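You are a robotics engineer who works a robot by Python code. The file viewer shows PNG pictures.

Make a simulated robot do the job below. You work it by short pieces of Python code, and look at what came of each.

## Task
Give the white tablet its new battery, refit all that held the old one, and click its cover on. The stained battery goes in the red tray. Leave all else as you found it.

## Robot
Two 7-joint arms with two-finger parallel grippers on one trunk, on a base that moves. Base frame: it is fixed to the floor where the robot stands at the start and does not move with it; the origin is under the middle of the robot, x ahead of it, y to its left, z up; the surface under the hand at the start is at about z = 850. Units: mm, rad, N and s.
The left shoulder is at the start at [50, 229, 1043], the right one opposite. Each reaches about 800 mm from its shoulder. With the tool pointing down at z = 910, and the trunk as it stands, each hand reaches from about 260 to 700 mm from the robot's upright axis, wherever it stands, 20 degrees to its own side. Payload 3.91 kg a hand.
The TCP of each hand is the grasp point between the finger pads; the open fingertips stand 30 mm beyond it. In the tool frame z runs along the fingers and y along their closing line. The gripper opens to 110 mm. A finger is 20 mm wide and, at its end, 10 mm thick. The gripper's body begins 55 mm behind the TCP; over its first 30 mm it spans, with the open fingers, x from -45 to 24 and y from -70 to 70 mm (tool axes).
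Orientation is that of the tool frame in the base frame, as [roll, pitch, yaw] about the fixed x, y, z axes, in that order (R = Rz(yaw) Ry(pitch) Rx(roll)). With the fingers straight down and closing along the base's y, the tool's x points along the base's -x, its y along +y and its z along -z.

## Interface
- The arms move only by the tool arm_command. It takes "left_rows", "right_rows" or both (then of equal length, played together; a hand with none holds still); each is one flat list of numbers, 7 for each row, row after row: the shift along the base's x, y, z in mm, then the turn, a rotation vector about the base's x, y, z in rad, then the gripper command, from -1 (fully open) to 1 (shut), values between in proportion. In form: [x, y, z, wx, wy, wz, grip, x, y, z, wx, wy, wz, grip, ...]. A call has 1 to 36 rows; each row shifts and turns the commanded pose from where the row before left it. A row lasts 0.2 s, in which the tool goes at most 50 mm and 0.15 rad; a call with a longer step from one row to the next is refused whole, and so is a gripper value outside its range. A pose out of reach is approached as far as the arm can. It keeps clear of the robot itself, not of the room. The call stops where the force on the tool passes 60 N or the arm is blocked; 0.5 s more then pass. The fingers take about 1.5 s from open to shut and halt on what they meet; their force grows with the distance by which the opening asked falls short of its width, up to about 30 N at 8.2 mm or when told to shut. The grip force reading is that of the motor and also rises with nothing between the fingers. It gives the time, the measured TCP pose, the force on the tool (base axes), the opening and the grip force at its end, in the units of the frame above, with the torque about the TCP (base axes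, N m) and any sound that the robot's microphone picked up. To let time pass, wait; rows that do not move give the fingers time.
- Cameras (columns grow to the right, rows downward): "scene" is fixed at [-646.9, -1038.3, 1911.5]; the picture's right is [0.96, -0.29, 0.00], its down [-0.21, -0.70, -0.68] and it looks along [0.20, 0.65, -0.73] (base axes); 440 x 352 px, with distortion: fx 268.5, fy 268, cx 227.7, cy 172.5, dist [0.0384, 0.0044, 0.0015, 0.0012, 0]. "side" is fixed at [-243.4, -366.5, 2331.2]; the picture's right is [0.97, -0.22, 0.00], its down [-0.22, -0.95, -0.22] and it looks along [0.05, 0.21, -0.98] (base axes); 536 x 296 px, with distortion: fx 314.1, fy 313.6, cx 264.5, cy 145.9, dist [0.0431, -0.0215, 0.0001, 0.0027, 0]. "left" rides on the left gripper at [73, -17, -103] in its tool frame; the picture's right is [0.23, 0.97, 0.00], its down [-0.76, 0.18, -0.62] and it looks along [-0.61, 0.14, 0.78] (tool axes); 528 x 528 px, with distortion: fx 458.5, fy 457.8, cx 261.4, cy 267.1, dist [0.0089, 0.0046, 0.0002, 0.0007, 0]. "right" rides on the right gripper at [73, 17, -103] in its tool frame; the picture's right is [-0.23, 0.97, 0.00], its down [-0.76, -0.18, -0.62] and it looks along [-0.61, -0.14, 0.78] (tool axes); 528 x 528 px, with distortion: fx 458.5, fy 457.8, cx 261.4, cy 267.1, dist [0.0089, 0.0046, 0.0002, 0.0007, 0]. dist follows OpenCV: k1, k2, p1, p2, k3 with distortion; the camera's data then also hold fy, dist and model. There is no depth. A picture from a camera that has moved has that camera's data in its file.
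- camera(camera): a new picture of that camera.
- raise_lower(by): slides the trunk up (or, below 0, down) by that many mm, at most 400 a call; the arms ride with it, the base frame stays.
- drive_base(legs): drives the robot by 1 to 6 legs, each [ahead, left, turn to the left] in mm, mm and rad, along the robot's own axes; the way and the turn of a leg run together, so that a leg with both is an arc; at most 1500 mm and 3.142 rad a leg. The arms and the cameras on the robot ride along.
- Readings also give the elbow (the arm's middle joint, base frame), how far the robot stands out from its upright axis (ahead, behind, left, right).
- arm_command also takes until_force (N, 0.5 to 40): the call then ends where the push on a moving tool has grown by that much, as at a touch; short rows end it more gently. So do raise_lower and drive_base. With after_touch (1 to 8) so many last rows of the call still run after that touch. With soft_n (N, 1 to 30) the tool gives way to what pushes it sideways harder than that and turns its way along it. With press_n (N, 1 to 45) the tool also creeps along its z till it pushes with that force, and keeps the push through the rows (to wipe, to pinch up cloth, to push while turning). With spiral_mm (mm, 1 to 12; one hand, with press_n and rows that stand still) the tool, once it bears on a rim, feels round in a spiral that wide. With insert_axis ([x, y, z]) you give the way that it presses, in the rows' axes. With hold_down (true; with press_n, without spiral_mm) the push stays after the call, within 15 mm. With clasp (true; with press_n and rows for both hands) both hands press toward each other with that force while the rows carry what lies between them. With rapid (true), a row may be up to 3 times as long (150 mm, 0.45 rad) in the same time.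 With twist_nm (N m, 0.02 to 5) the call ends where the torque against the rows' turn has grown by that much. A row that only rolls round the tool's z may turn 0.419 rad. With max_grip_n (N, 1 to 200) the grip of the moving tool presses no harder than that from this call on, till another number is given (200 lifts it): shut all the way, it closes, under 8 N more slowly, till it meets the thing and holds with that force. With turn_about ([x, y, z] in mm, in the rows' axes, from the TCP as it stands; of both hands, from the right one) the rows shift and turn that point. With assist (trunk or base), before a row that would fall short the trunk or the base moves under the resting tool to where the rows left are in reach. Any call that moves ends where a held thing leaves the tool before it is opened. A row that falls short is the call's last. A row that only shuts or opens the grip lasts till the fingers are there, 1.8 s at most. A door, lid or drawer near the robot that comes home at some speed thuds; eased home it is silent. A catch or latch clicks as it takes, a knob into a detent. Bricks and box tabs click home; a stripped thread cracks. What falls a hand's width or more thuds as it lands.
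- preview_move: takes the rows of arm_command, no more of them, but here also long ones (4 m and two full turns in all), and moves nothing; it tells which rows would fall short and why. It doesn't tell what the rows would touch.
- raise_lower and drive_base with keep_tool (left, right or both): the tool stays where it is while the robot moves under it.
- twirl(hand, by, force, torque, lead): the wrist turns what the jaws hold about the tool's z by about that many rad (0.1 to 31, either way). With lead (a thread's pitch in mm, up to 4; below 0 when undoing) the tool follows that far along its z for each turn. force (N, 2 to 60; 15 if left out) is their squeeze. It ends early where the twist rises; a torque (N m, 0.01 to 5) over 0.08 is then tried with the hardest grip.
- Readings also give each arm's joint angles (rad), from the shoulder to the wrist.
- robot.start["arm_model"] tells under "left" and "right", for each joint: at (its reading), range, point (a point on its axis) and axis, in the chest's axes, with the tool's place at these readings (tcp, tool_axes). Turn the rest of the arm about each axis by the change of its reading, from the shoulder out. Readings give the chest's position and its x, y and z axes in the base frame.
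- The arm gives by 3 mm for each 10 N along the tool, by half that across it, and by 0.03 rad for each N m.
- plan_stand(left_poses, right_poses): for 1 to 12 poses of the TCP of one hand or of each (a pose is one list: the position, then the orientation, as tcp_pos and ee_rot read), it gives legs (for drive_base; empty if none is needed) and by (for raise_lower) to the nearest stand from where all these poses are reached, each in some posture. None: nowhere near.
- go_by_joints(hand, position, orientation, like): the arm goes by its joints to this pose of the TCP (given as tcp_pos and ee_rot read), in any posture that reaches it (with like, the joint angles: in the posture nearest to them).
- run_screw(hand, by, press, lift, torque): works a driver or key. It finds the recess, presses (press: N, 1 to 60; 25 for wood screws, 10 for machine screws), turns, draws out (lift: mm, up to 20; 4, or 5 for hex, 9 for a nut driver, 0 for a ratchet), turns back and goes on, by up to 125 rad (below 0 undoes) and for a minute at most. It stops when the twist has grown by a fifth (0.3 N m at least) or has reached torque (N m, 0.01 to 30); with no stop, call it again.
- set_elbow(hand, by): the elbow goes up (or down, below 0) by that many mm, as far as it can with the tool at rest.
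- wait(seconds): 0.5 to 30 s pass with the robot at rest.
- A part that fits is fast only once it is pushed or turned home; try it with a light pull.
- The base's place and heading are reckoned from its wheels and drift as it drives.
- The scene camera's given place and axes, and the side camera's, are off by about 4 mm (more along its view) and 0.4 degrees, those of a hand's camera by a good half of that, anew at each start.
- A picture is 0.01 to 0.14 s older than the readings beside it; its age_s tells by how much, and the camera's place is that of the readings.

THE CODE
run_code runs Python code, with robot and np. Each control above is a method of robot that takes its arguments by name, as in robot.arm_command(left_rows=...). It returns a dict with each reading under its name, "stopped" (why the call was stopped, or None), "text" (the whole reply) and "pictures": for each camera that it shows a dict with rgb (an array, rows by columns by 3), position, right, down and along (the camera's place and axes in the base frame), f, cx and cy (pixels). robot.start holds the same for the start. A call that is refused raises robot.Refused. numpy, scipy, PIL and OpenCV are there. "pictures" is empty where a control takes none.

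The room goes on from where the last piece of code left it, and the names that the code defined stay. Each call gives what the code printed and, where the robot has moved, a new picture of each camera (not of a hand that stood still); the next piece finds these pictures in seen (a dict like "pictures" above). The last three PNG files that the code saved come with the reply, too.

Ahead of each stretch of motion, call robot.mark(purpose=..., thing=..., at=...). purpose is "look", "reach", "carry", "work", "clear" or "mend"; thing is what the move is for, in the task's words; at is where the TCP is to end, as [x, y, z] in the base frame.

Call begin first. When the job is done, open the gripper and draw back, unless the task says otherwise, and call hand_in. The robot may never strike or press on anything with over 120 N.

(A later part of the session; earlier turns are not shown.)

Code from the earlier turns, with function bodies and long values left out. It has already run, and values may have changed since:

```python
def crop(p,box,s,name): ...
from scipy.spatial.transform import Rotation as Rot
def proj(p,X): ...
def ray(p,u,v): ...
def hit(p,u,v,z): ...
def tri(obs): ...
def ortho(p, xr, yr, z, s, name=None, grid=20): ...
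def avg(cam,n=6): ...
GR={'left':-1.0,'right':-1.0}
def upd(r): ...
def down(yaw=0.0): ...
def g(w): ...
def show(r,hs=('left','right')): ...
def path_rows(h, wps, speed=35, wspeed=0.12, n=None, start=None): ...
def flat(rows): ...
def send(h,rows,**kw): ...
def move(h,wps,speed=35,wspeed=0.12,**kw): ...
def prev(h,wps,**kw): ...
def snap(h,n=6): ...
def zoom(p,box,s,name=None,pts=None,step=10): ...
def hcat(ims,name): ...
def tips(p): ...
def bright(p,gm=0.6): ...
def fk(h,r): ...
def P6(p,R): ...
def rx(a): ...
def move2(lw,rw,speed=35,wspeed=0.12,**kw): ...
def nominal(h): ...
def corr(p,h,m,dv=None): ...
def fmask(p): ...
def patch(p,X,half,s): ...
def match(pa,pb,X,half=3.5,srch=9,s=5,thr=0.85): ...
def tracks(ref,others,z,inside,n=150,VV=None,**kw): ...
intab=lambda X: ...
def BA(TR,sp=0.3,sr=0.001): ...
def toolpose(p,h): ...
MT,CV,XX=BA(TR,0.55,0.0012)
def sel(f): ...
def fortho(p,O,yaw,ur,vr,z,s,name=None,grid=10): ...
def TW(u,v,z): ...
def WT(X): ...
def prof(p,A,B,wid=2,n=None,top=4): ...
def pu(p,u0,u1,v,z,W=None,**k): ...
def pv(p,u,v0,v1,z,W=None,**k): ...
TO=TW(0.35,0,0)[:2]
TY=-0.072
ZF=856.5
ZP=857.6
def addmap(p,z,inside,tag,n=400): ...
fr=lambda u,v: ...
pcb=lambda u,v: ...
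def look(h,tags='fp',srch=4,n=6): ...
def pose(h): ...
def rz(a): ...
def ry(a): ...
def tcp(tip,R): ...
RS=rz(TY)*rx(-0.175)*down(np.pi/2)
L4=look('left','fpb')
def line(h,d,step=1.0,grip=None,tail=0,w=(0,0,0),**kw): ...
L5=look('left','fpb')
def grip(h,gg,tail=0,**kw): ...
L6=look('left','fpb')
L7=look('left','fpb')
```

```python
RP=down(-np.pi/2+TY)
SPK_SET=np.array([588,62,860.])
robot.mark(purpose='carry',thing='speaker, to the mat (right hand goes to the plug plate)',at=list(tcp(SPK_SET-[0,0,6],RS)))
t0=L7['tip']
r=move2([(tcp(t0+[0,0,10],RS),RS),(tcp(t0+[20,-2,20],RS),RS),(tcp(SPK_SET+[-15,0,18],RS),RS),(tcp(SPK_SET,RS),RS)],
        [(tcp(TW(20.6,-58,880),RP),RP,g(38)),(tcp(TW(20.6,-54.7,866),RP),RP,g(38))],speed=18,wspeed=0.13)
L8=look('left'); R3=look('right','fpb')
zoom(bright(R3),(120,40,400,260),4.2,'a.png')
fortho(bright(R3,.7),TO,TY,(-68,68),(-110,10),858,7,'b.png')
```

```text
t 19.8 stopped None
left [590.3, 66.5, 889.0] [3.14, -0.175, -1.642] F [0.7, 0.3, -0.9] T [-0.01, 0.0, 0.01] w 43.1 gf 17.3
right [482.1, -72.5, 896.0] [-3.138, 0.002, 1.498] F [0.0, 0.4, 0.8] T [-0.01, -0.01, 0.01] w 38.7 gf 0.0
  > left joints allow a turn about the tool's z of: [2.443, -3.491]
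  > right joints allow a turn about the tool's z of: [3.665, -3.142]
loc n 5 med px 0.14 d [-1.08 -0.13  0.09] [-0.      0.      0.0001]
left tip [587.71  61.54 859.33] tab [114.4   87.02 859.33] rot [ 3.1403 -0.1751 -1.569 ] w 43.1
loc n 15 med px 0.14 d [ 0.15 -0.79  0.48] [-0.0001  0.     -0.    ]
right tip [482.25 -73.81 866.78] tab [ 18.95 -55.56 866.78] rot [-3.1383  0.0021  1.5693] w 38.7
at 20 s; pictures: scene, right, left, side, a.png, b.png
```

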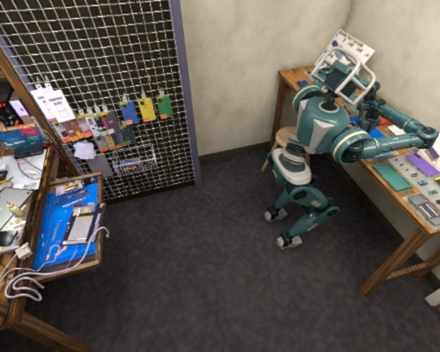

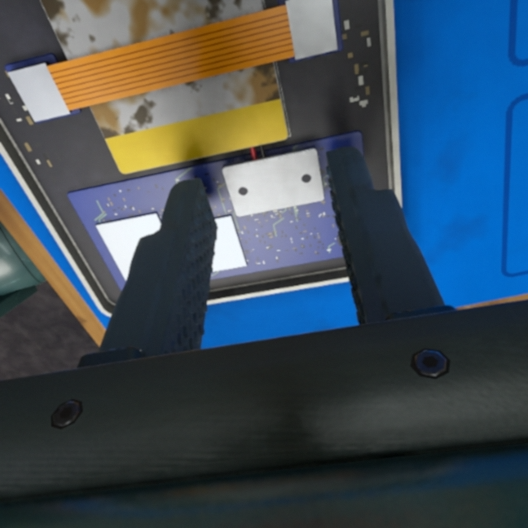

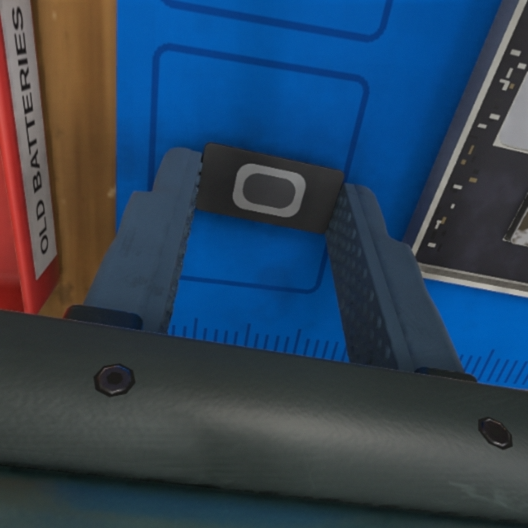

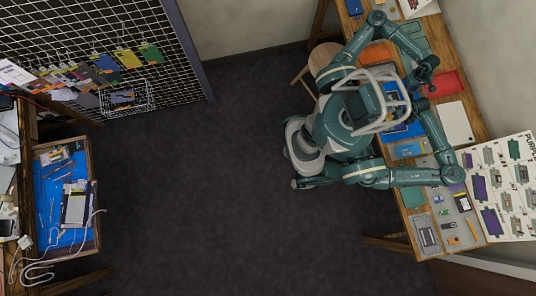

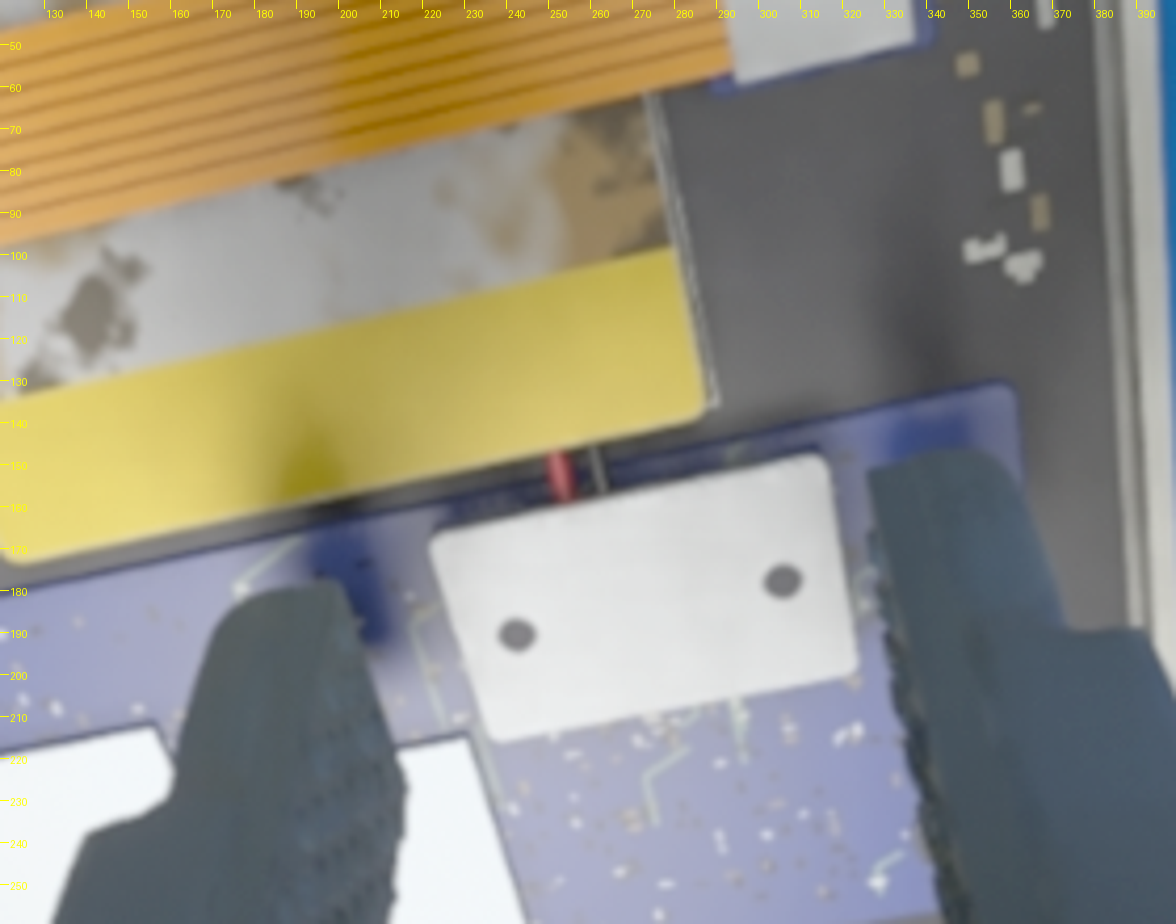

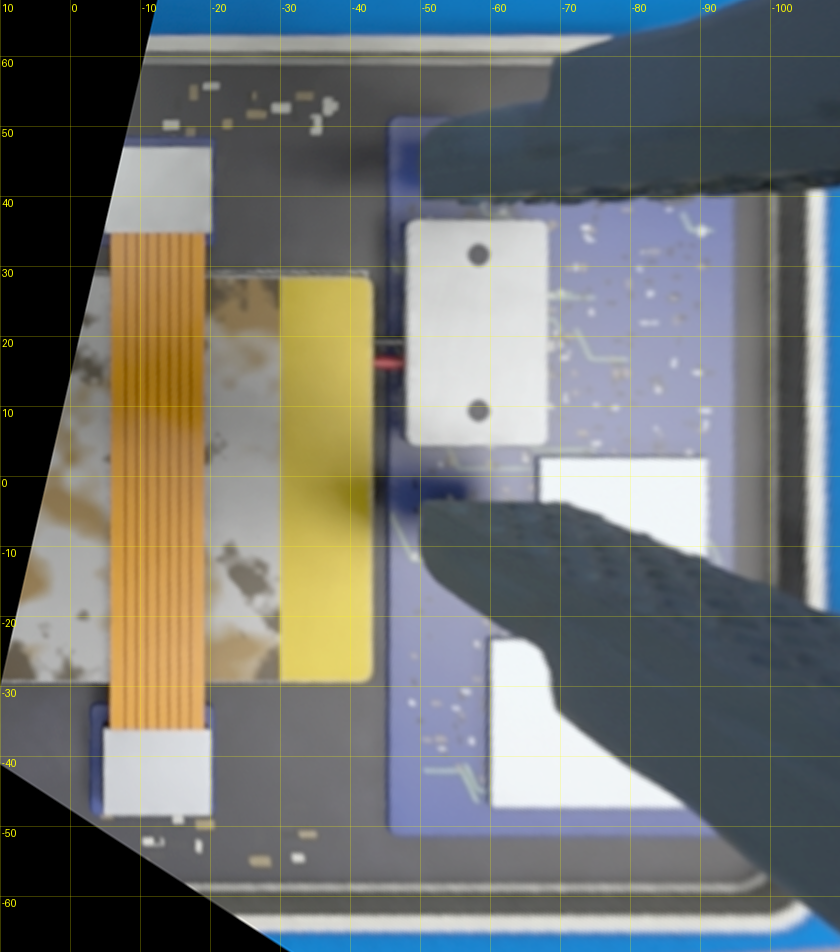

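```python
print(addmap(R3,ZF,lambda u,v:50<abs(u)<55.5 and -42<v<0,'f'),addmap(R3,ZP,lambda u,v:pcb(u,v) or(-47<u<-5 and -56<v<-48),'p'))
print('flex',pu(R3,-53,-30,-11.8,861.4),pu(R3,30,53,-14,861.4),pv(R3,-41,-23,0,861.4),pv(R3,41,-23,-10,861.4),'plate',pu(R3,0,39,-51,861.4),pv(R3,20,-70,-44,861.4))
robot.mark(purpose='carry',thing='speaker, set down on the mat',at=list(tcp(SPK_SET-[0,0,7],RS)))
r=line('left',[0,0,-8],0.9,until_force=2.0)
L9=look('left')
```

```text
10 14
flex [(-50.69, 149), (-49.54, -135), (-46.44, 291), (-34.46, -175)] [(34.82, 139), (46.72, -281), (49.13, 113), (50.49, -119)] [(-19.18, 329), (-4.22, -412), (-2.61, -45), (-2.11, 45)] [(-19.24, 248)] plate [(0.5, 35), (2.1, 42), (5.16, 209), (36.55, -201)] [(-68.1, 28), (-66.04, 118), (-46.45, -290), (-44.25, -8)]
t 22.1 stopped stopped in row 9 (left hand): the force on the tool changed by as much as was asked; the commanded pose now lies on the row's line, as far along as the tool got
left [589.0, 68.5, 883.5] [3.14, -0.175, -1.64] F [0.8, -0.7, 0.8] T [0.0, -0.02, -0.01] w 43.1 gf 17.3
  > left joints allow a turn about the tool's z of: [2.443, -3.491]
  > stopped in row 9 (left hand): the force on the tool changed by as much as was asked; the commanded pose now lies on the row's line, as far along as the tool got
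loc n 5 med px 0.14 d [-0.24 -1.02  0.01] [-0.      0.      0.0007]
left tip [588.05  62.28 853.78] tab [114.68  87.78 853.78] rot [ 3.1403 -0.1756 -1.5673] w 43.1
at 22 s; pictures: scene, left, side
```

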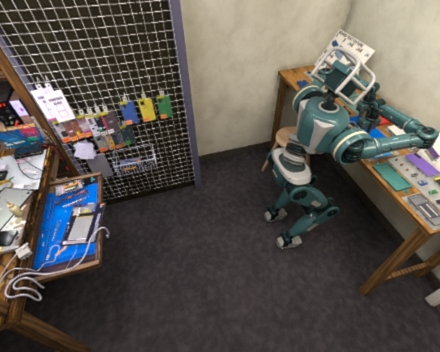

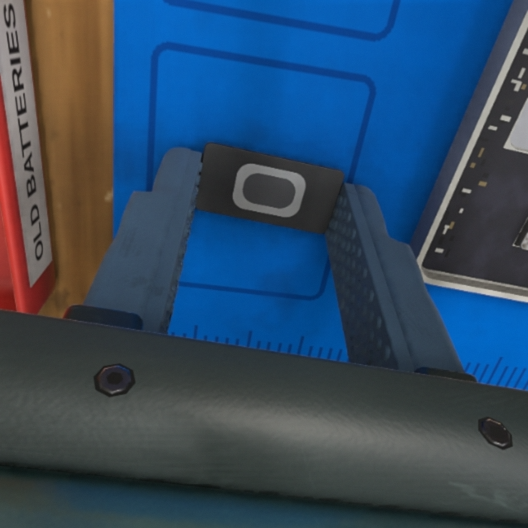

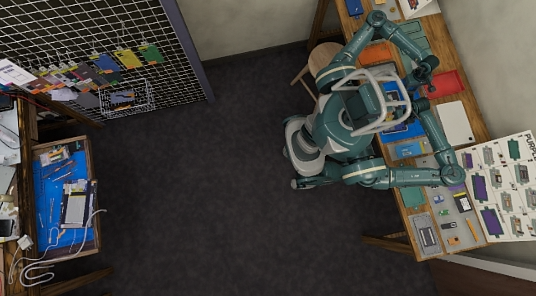

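```python
robot.mark(purpose='clear',thing='speaker, left on the mat',at=list(L9['tcp']))
r=grip('left',g(51))
L10=look('left')
robot.mark(purpose='reach',thing='plate over the battery plug',at=list(tcp(TW(20.7,-54.7,857.5),RP)))
r=line('right',TW(20.2,-55.0,855)-R3['tip'],1.1,until_force=2.0)
R4=look('right','fpb')
hcat([zoom(bright(L9),(170,110,380,260),3),zoom(bright(L10),(170,110,380,260),3)],'a.png')
zoom(bright(R4),(140,100,400,260),4.2,'b.png')
```

```text
t 22.6 stopped None
left [589.0, 68.6, 883.5] [3.139, -0.175, -1.64] F [0.1, 0.6, 0.2] T [0.0, -0.01, 0.01] w 51.1 gf 0.1
  > left joints allow a turn about the tool's z of: [2.443, -3.491]
loc n 5 med px 0.20 d [-0.23 -1.07  0.01] [-0.      0.      0.0009]
left tip [588.04  62.29 853.73] tab [114.67  87.79 853.73] rot [ 3.1397 -0.1755 -1.5672] w 51.1
t 25.1 stopped stopped in row 10 (right hand): the force on the tool changed by as much as was asked; the commanded pose now lies on the row's line, as far along as the tool got
right [483.1, -74.1, 888.2] [-3.139, 0.002, 1.499] F [-0.2, 0.2, 0.6] T [-0.04, -0.02, -0.03] w 38.4 gf 0.1
  > right joints allow a turn about the tool's z of: [3.84, -3.142]
  > stopped in row 10 (right hand): the force on the tool changed by as much as was asked; the commanded pose now lies on the row's line, as far along as the tool got
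loc n 31 med px 0.12 d [-0.03 -0.33 -0.66] [ 0.0001 -0.      0.0005]
right tip [483.24 -74.1  858.37] tab [ 19.95 -55.79 858.37] rot [-3.1388  0.0024  1.5703] w 38.4
at 25 s; pictures: scene, right, left, side, a.png, b.png
```

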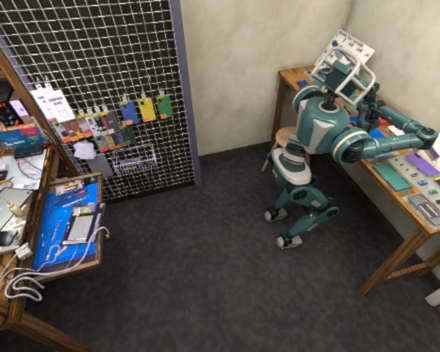

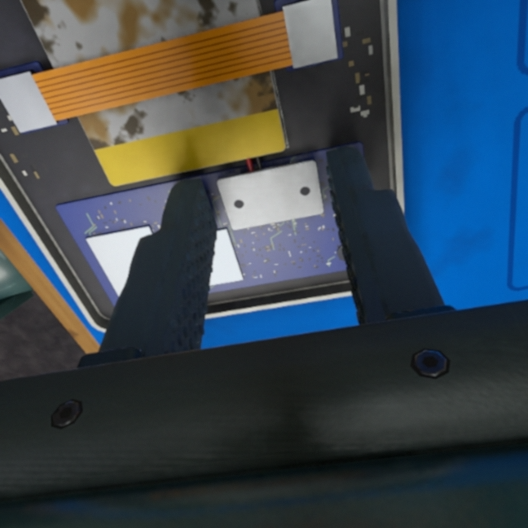

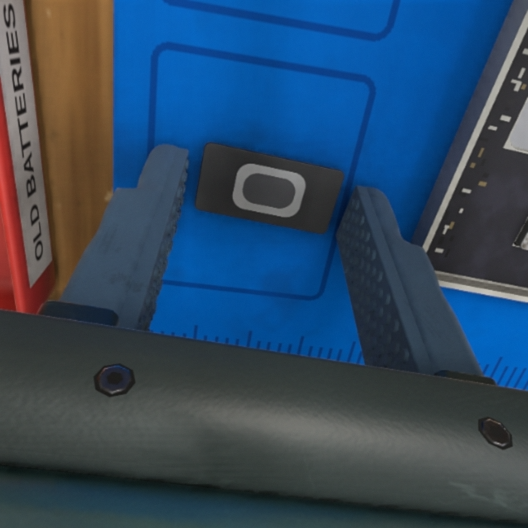

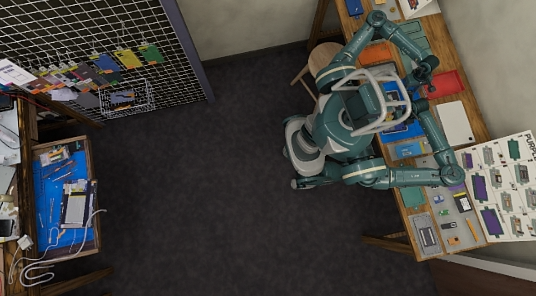

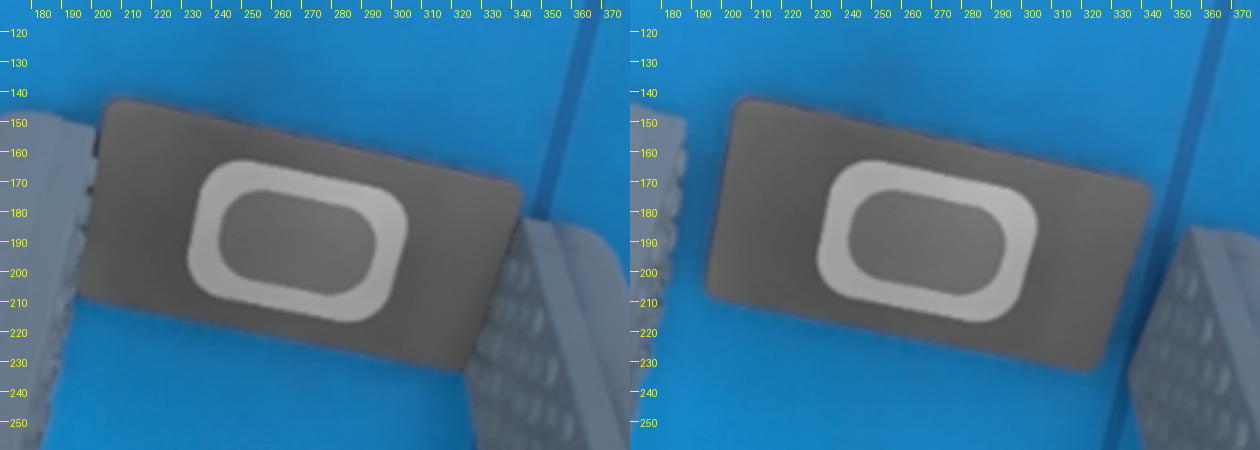

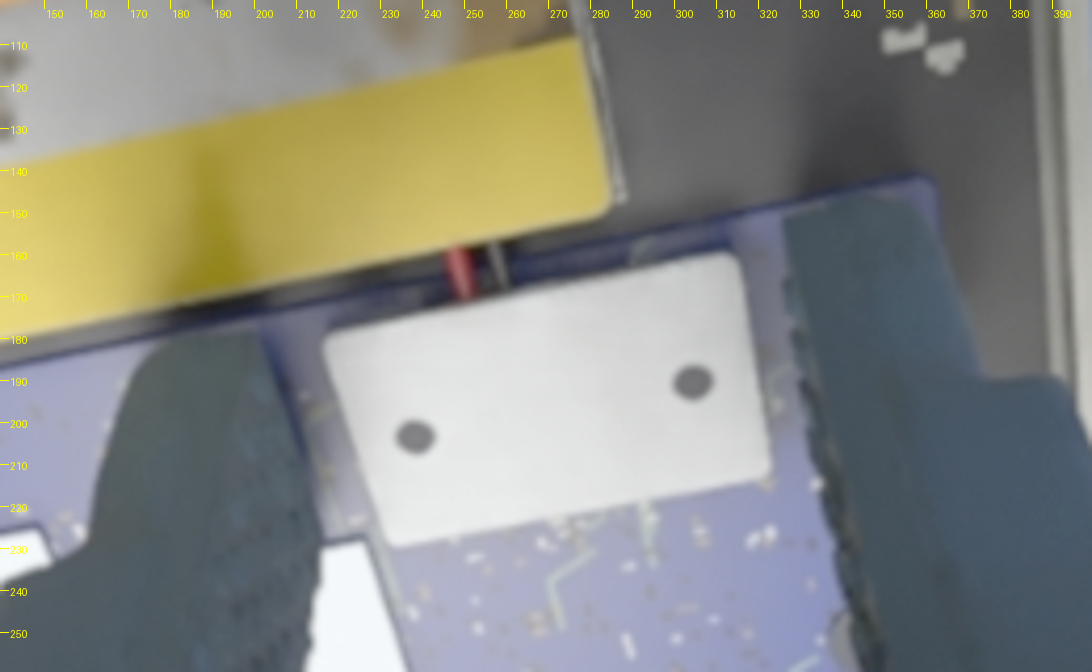

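```python
robot.mark(purpose='work',thing='plate over the battery plug: grip it and pull it off',at=list(R4['tcp']+[0.7,0,5]))
r=send('right',[[0.7,0,0.2,0,0,0,GR['right']],[0]*6+[1]],max_grip_n=20); show(r,('right',))
R5=look('right','fpb')
r=line('right',[0,0,5],1.0,tail=1)
R6=look('right','fpb')
hcat([zoom(bright(R5),(170,110,380,260),3),zoom(bright(R6),(170,110,380,260),3)],'a.png')
```

```text
t 26.1 stopped None
right [483.3, -74.1, 888.3] [3.141, 0.001, 1.5] F [-0.4, 0.0, 0.6] T [-0.04, 0.0, -0.01] w 31.0 gf 17.2
  > right joints allow a turn about the tool's z of: [3.84, -3.142]
  > heard: pop
loc n 28 med px 0.12 d [ 0.47 -0.36 -0.66] [0.0001 0.     0.0026]
right tip [483.98 -74.13 858.47] tab [ 20.69 -55.76 858.47] rot [-3.1406  0.0018  1.5731] w 31.0
t 27.4 stopped None
right [483.8, -73.8, 894.4] [-3.14, 0.001, 1.5] F [0.5, -0.3, 0.4] T [0.03, -0.01, -0.02] w 31.0 gf 17.8
  > right joints allow a turn about the tool's z of: [3.84, -3.142]
loc n 25 med px 0.14 d [-0.22 -0.32 -1.22] [ 0.0001 -0.0001 -0.0026]
right tip [483.49 -74.05 863.74] tab [ 20.2  -55.72 863.74] rot [-3.1397  0.0009  1.5694] w 31.0
at 27 s; pictures: scene, right, side, a.png
```

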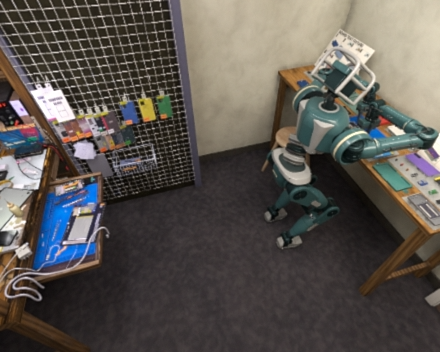

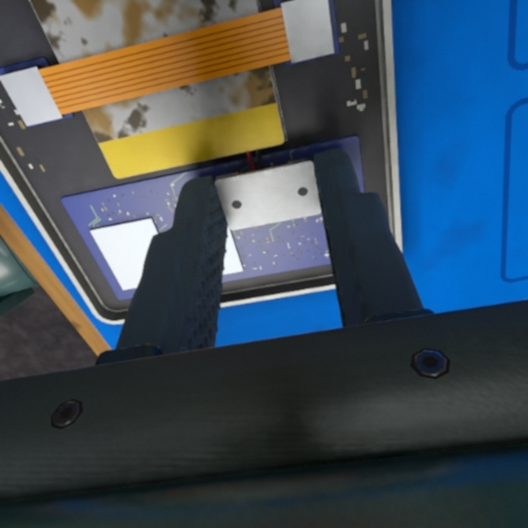

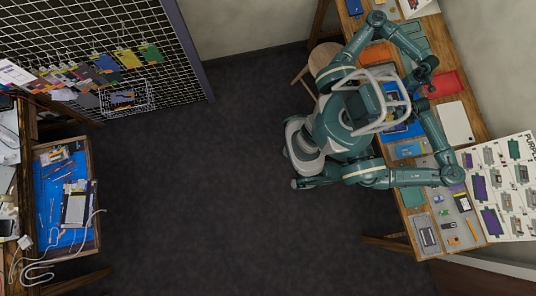

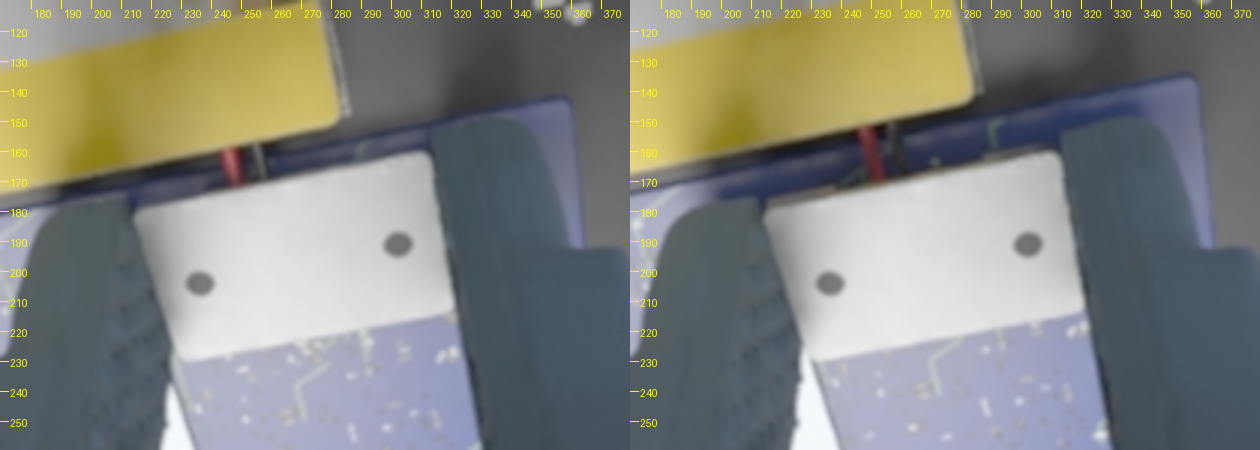

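```python
PL_SET=np.array([588,-114,859.])
robot.mark(purpose='carry',thing='plug plate, to the mat',at=list(tcp(PL_SET-[0,0,6],RP)))
t0=R6['tip']; l0=L10['tip']
r=move2([(tcp(l0+[0,0,14],RS),RS),(tcp(l0+[-8,5,30],RS),RS,g(75))],
        [(tcp(t0+[3,-2,10],RP),RP),(tcp(t0+[22,-14,16],RP),RP),(tcp(PL_SET+[-15,0,17],RP),RP),(tcp(PL_SET,RP),RP)],speed=18)
R7=look('right','fpb')
r=line('right',[0,0,-9],1.0,until_force=2.0)
R8=look('right','fpb')
```

```text
t 30.0 stopped None
left [581.0, 72.2, 914.4] [3.14, -0.175, -1.64] F [-0.3, 0.2, 0.5] T [-0.03, 0.0, -0.03] w 73.5 gf 0.1
right [587.4, -113.4, 889.8] [-3.139, 0.0, 1.498] F [0.1, -0.3, -0.4] T [-0.03, -0.01, -0.01] w 31.0 gf 17.4
  > left joints allow a turn about the tool's z of: [2.443, -3.491]
  > right joints allow a turn about the tool's z of: [3.142, -2.793]
no loc 0
right tip [ 587.89 -113.17  859.77] tab [127.14 -87.23 859.77] rot [-3.1396  0.0008  1.5695] w 31.0
t 32.2 stopped stopped in row 9 (right hand): the force on the tool changed by as much as was asked; the commanded pose now lies on the row's line, as far along as the tool got
right [587.4, -112.5, 883.5] [-3.139, 0.001, 1.498] F [0.2, -0.3, 0.5] T [-0.01, -0.02, -0.01] w 31.0 gf 17.3
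  > right joints allow a turn about the tool's z of: [3.142, -2.793]
  > stopped in row 9 (right hand): the force on the tool changed by as much as was asked; the commanded pose now lies on the row's line, as far along as the tool got
no loc 0
right tip [ 587.56 -112.18  853.4 ] tab [126.75 -86.26 853.4 ] rot [-3.1389  0.0015  1.5704] w 31.0
at 32 s; pictures: scene, right, left, side
```

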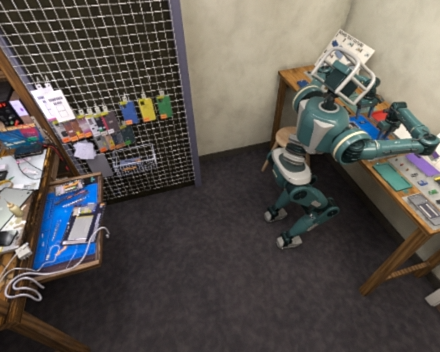

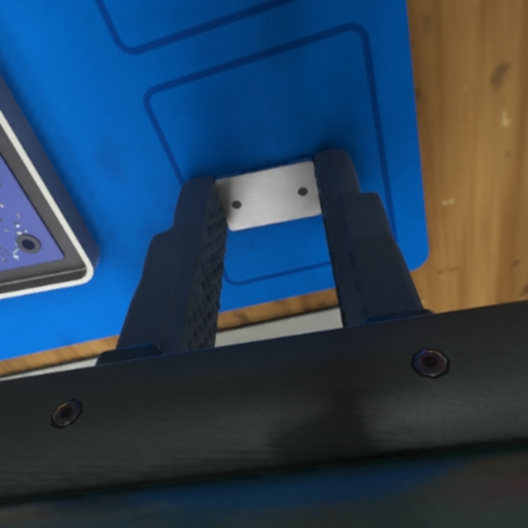

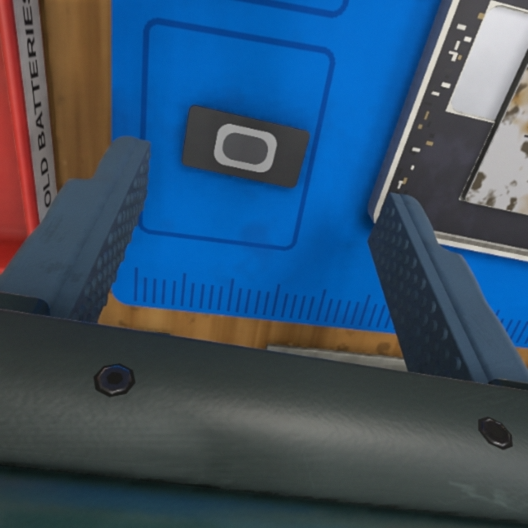

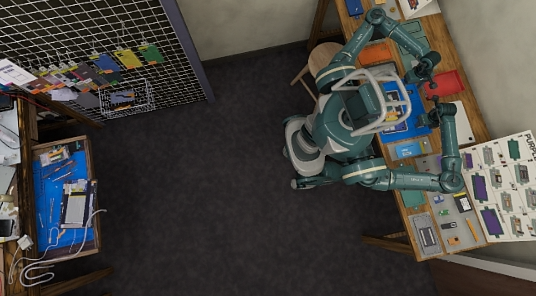

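```python
robot.mark(purpose='clear',thing='plug plate, left on the mat',at=list(R8['tcp']))
r=grip('right',g(38))
R9=look('right')
hcat([zoom(bright(R8),(170,110,380,260),3),zoom(bright(R9),(170,110,380,260),3)],'a.png')
def frame(O,yaw):
    return lambda u,v,z: np.array([O[0],O[1],0])+rz(yaw).apply([u,v,z])
NO=[497.5,-218.0]; NY=-0.034; NW=frame(NO,NY); p=CV['R2']
for u in(-55,-30,0,50): print(u,pv(p,u,24,34,867,W=NW,top=2),pv(p,u,-34,-24,867,W=NW,top=2))
for v in(-10,20): print(v,pu(p,-70,-60,v,867,W=NW,top=2),pu(p,58,70,v,867,W=NW,top=2))
fortho(p,NO,NY,(-75,95),(-45,45),867,6,'b.png')
```

```text
t 32.8 stopped None
right [587.4, -112.5, 883.5] [-3.139, 0.001, 1.498] F [0.2, 0.0, -0.5] T [0.03, -0.02, 0.04] w 38.2 gf 0.0
  > right joints allow a turn about the tool's z of: [3.142, -2.793]
no loc 0
right tip [ 587.54 -112.17  853.35] tab [126.73 -86.26 853.35] rot [-3.1388  0.0015  1.5703] w 38.2
-55 [(29.4, -160), (30.82, -82)] [(-28.34, 136)]
-30 [(29.43, -133), (30.83, -89)] [(-28.32, 117)]
0 [(29.53, -108), (30.73, -65)] [(-28.32, 113)]
50 [(29.58, -77), (30.78, -44)] [(-33.4, -11)]
-10 [(-66.87, -14), (-64.85, 133)] [(58.35, 29), (64.05, -49)]
20 [(-67.12, -14), (-64.9, 135)] [(64.43, -95), (68.59, 12)]
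at 33 s; pictures: scene, right, side, a.png, b.png
```

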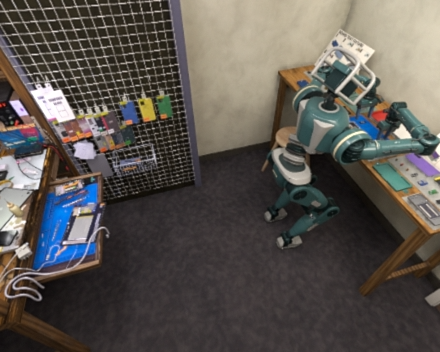

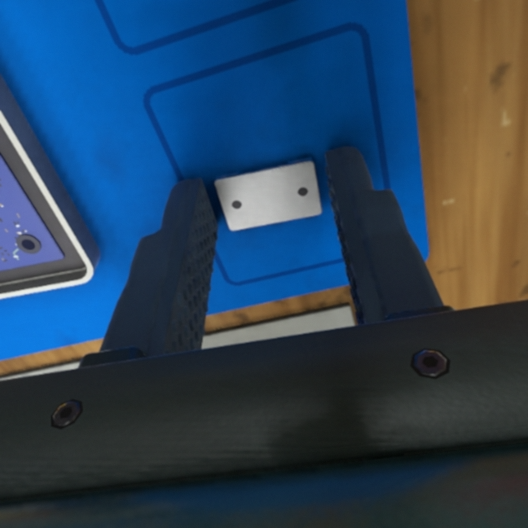

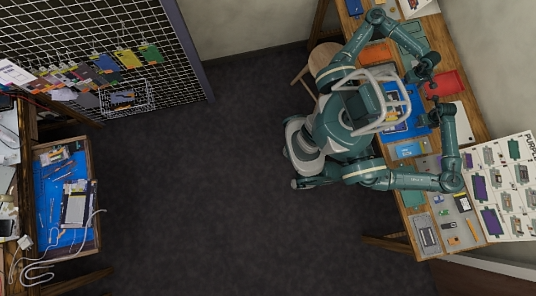

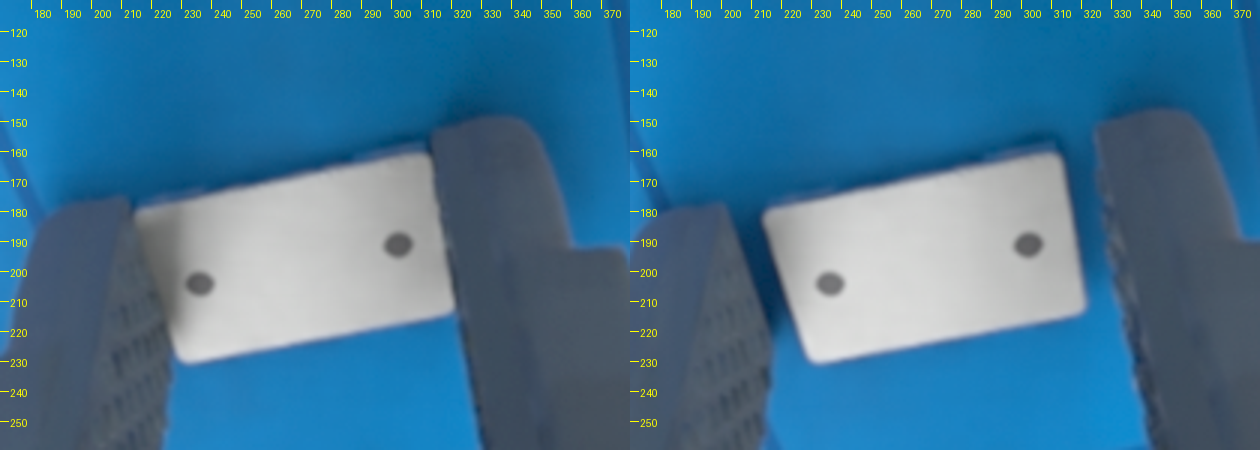

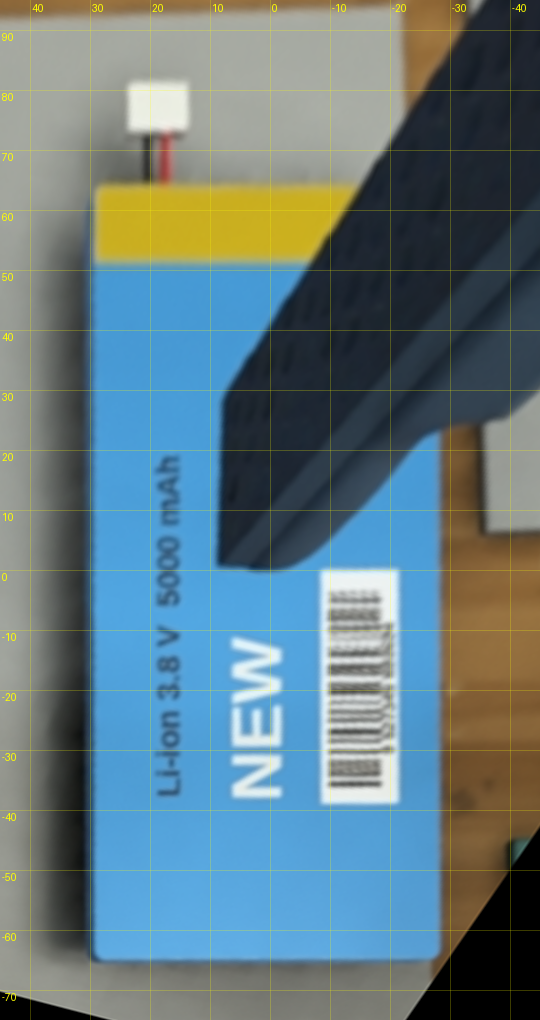

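```python
def both(a,b,dl=0,dr=0,check=True,**kw):
    a=[[0]*6+[GR['left']]]*dl+a; b=[[0]*6+[GR['right']]]*dr+b; n=max(len(a),len(b))
    a=a+[[0]*6+[a[-1][6]]]*(n-len(a)); b=b+[[0]*6+[b[-1][6]]]*(n-len(b))
    if check:
        def pts(h): return np.array([[73,-17 if h=='left' else 17,-103]]+[[x,y,z] for x in(-45,-10,24) for y in(-70,-35,0,35,70) for z in(-55,-90)]+[[x,y,z] for x,y in((50,0),(-50,0),(0,50),(0,-50)) for z in(-140,-190)])
        (pl,Rl),(pr,Rr)=pose('left'),pose('right'); ds=[]
        for x,y in zip(a,b):
            pl=pl+x[:3];pr=pr+y[:3];Rl=Rot.from_rotvec(x[3:6])*Rl;Rr=Rot.from_rotvec(y[3:6])*Rr
            ds.append(np.linalg.norm((pl+Rl.apply(pts('left')))[:,None]-(pr+Rr.apply(pts('right')))[None],axis=2).min())
        print('rows',n,'least gap between hands',round(min(ds)))
        if check=='only': return ds
        assert min(ds)>(45 if check is True else check)
    r=upd(robot.arm_command(left_rows=flat(a),right_rows=flat(b),**kw)); GR['left']=a[-1][6]; GR['right']=b[-1][6]; show(r); return r
NO=NW(-0.25,0.55,0)[:2]; NY=-0.033; NW=frame(NO,NY); RN=down(NY); RF=down(np.pi/2+TY)
b=path_rows('right',[(R9['tcp']+[0,0,16],RP),(R9['tcp']+[-12,-16,36],down(-1.45),g(44)),(tcp(NW(-15,0,885),RN),RN,g(70))],speed=22,wspeed=0.13)
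a=path_rows('left',[(tcp(TW(8,-4,883),RF),RF,g(97)),(tcp(TW(0,-11.8,867),RF),RF,g(97))],speed=20)
robot.mark(purpose='reach',thing='flex cable over the stained battery (right hand goes to the new battery)',at=list(tcp(TW(0,-11.8,857),RF)))
r=both(a,b,dl=9)
L11=look('left','fpb'); R10=look('right')
fortho(bright(L11,.7),TO,TY,(-68,68),(-70,80),860,7,'a.png')
zoom(bright(L11),(40,90,500,290),2.7,'b.png')
```

```text
rows 20 least gap between hands 47
t 37.2 stopped None
left [467.3, -30.0, 896.3] [-3.136, 0.0, -1.641] F [0.0, 0.3, 0.8] T [0.0, 0.0, 0.01] w 97.1 gf 0.1
right [483.7, -218.5, 914.0] [3.136, -0.001, 3.11] F [0.0, 0.5, 0.0] T [0.02, 0.0, 0.02] w 70.2 gf 0.0
  > left joints allow a turn about the tool's z of: [2.967, -2.967]
  > right joints allow a turn about the tool's z of: [4.712, -1.222]
loc n 75 med px 0.18 d [0.03 0.58 0.5 ] [ 0.0007  0.0003 -0.0008]
left tip [466.79 -29.61 866.57] tab [  0.34 -12.59 866.57] rot [-3.1364 -0.0005 -1.5711] w 97.1
no loc 0
right tip [ 483.68 -217.47  884.  ] tab [  30.7  -198.75  884.  ] rot [ 3.1373 -0.0015 -3.1012] w 70.2
at 37 s; pictures: scene, right, left, side, a.png, b.png
```

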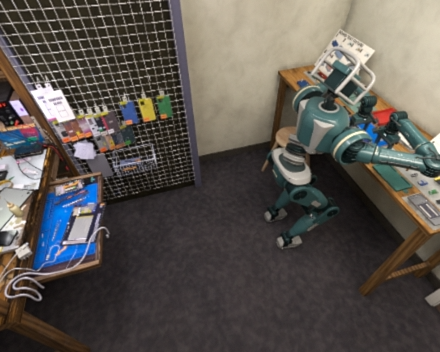

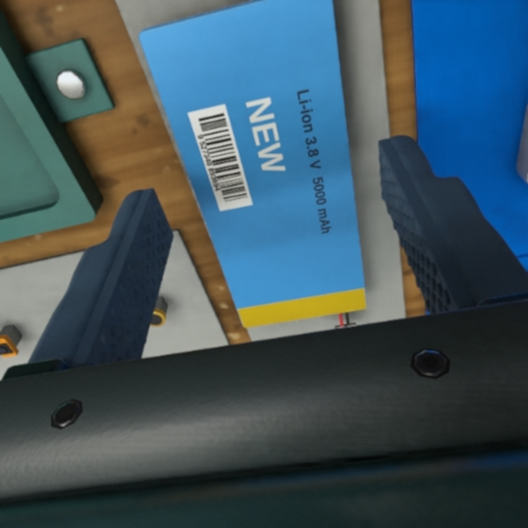

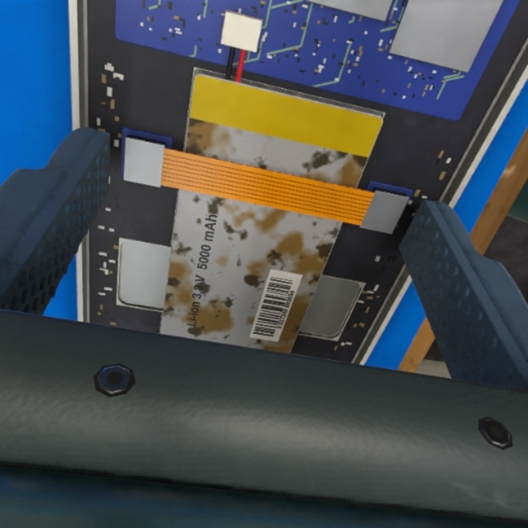

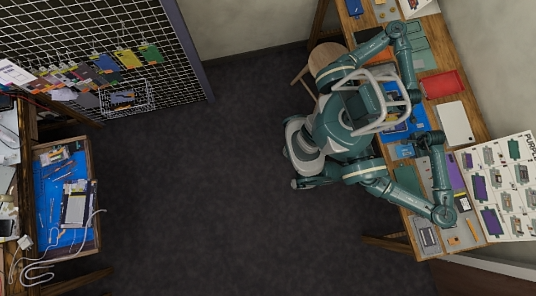

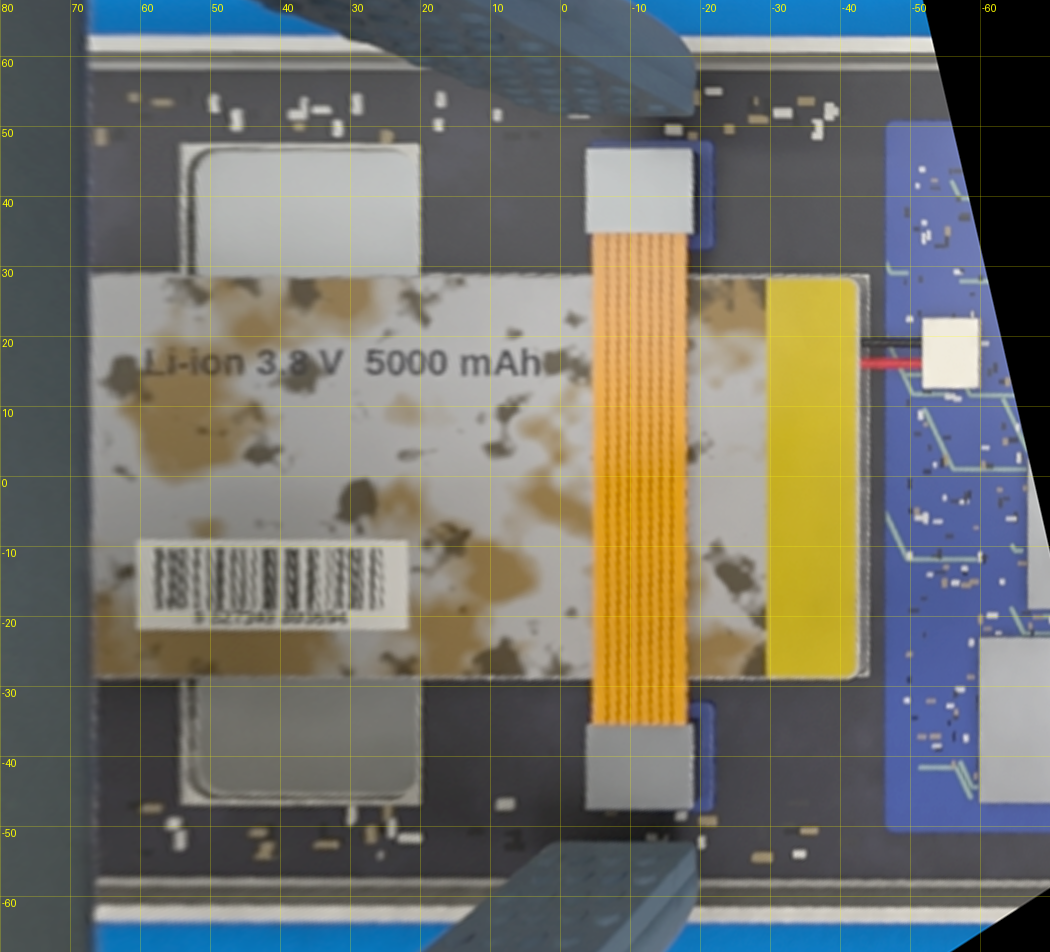

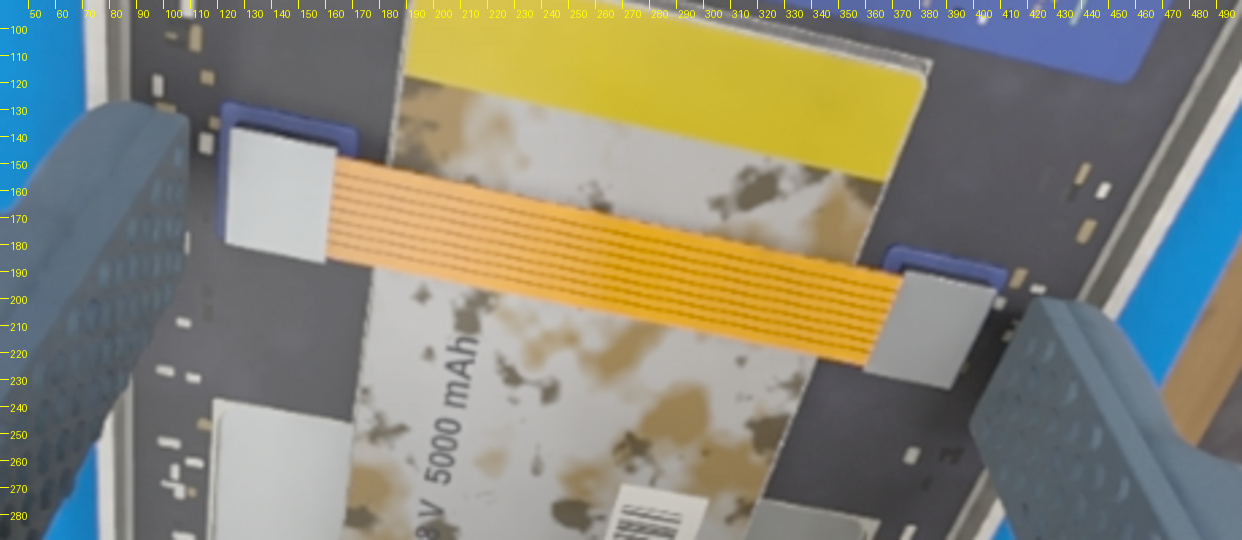

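```python
print(addmap(L11,ZF,lambda u,v:49<abs(u)<56 and -42<v<50 and not(-24<v<1 and abs(u)<52),'f'),addmap(L11,ZP,lambda u,v:-58<v<-48 and(-47<u<0 or 40<u<47),'p'))
print('flex',pu(L11,-50,-30,-11.8,861.4),pu(L11,30,50,-11.8,861.4),pv(L11,-41,-23,0,861.4),pv(L11,41,-23,0,861.4))
def goto(h,c,tip,R,step=1.0,**kw):
    return line(h,tcp(tip,R)-c['tcp'],step,w=(R*c['R'].inv()).as_rotvec(),**kw)
r=goto('left',L11,TW(0,-12.3,856.8),RF,1.1,until_force=2.0)
L12=look('left','fpb')
zoom(bright(L12),(40,90,500,290),2.7,'b.png')
```

```text
17 22
flex [(-46.89, 188), (-34.91, 103)] [(34.67, 152), (45.78, 9), (46.53, -295), (47.59, -53)] [(-22.5, 77), (-20.64, -80), (-19.69, 260), (-4.52, -157)] [(-22.4, 66), (-20.64, -94), (-19.59, 392), (-4.51, -288)]
t 39.8 stopped stopped in row 9 (left hand): the force on the tool changed by as much as was asked; the commanded pose now lies on the row's line, as far along as the tool got
left [466.8, -29.8, 886.8] [3.14, 0.0, -1.645] F [0.3, -0.1, 0.0] T [0.01, 0.0, 0.0] w 97.1 gf 0.0
  > left joints allow a turn about the tool's z of: [2.967, -2.967]
  > stopped in row 9 (left hand): the force on the tool changed by as much as was asked; the commanded pose now lies on the row's line, as far along as the tool got
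loc n 87 med px 0.17 d [-0.49  0.54  0.49] [ 0.0007  0.0003 -0.0001]
left tip [466.58 -27.71 857.22] tab [  0.   -10.71 857.22] rot [ 3.139   0.0015 -1.5719] w 97.1
at 40 s; pictures: scene, left, side, b.png
```

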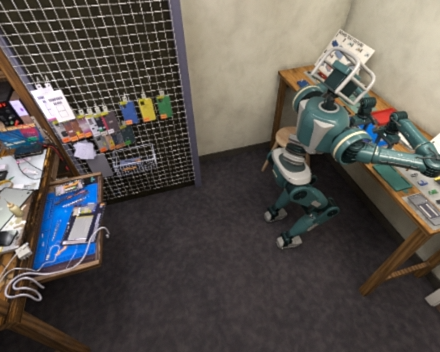

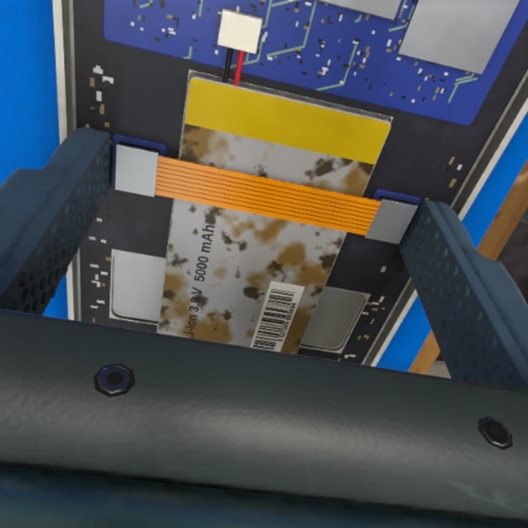

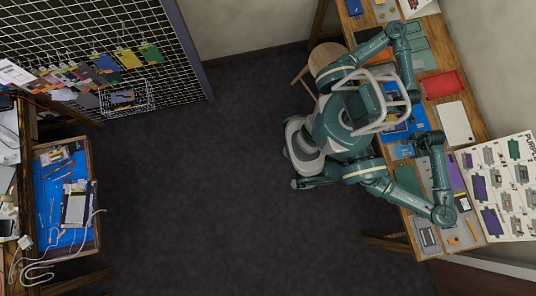

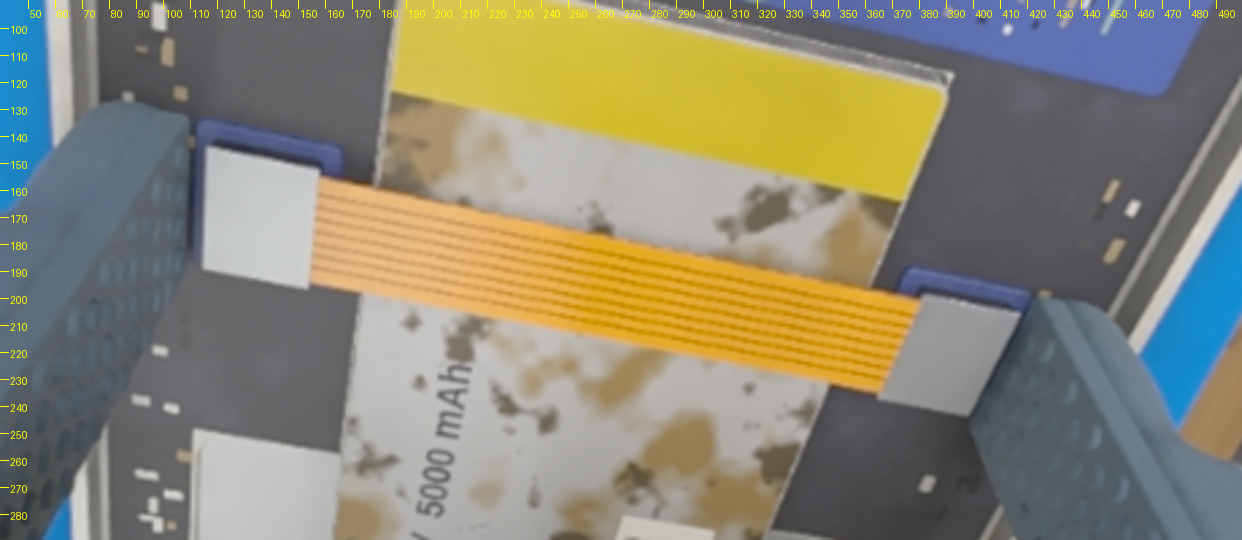

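```python
robot.mark(purpose='work',thing='flex cable: grip its plugs and pull them off their sockets',at=list(L12['tcp']+[0,0,5]))
r=send('left',[[0,0,0.5,0,0,0,GR['left']],[0]*6+[g(87)]],max_grip_n=12); show(r,('left',))
L13=look('left','fpb')
if 90<r['left_grip_width']<94.5:
    r=line('left',[0,0,5],1.0,tail=1)
L14=look('left','fpb')
hcat([zoom(bright(L13),(90,110,440,270),2.5).rotate(90,expand=True),zoom(bright(L14),(90,110,440,270),2.5).rotate(90,expand=True)],'a.png')
```

```text
t 40.5 stopped None
left [466.7, -29.8, 886.8] [3.138, 0.0, -1.645] F [0.1, 0.0, 0.6] T [0.01, -0.01, 0.01] w 93.5 gf 10.4
  > left joints allow a turn about the tool's z of: [2.967, -2.967]
loc n 87 med px 0.17 d [-0.68  0.55  0.51] [0.0007 0.0001 0.0005]
left tip [466.27 -27.69 857.25] tab [ -0.3  -10.72 857.25] rot [ 3.1379  0.0015 -1.5713] w 93.5
t 41.9 stopped None
left [467.1, -27.7, 893.4] [3.138, 0.0, -1.645] F [0.0, 0.0, -0.2] T [0.01, 0.02, -0.01] w 93.3 gf 10.2
  > left joints allow a turn about the tool's z of: [2.967, -2.967]
  > heard: pop
loc n 98 med px 0.15 d [-0.4   0.15  0.24] [0.0005 0.0002 0.0013]
left tip [466.27 -27.74 863.17] tab [ -0.31 -10.77 863.17] rot [ 3.138   0.0012 -1.571 ] w 93.3
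at 42 s; pictures: scene, left, side, a.png
```

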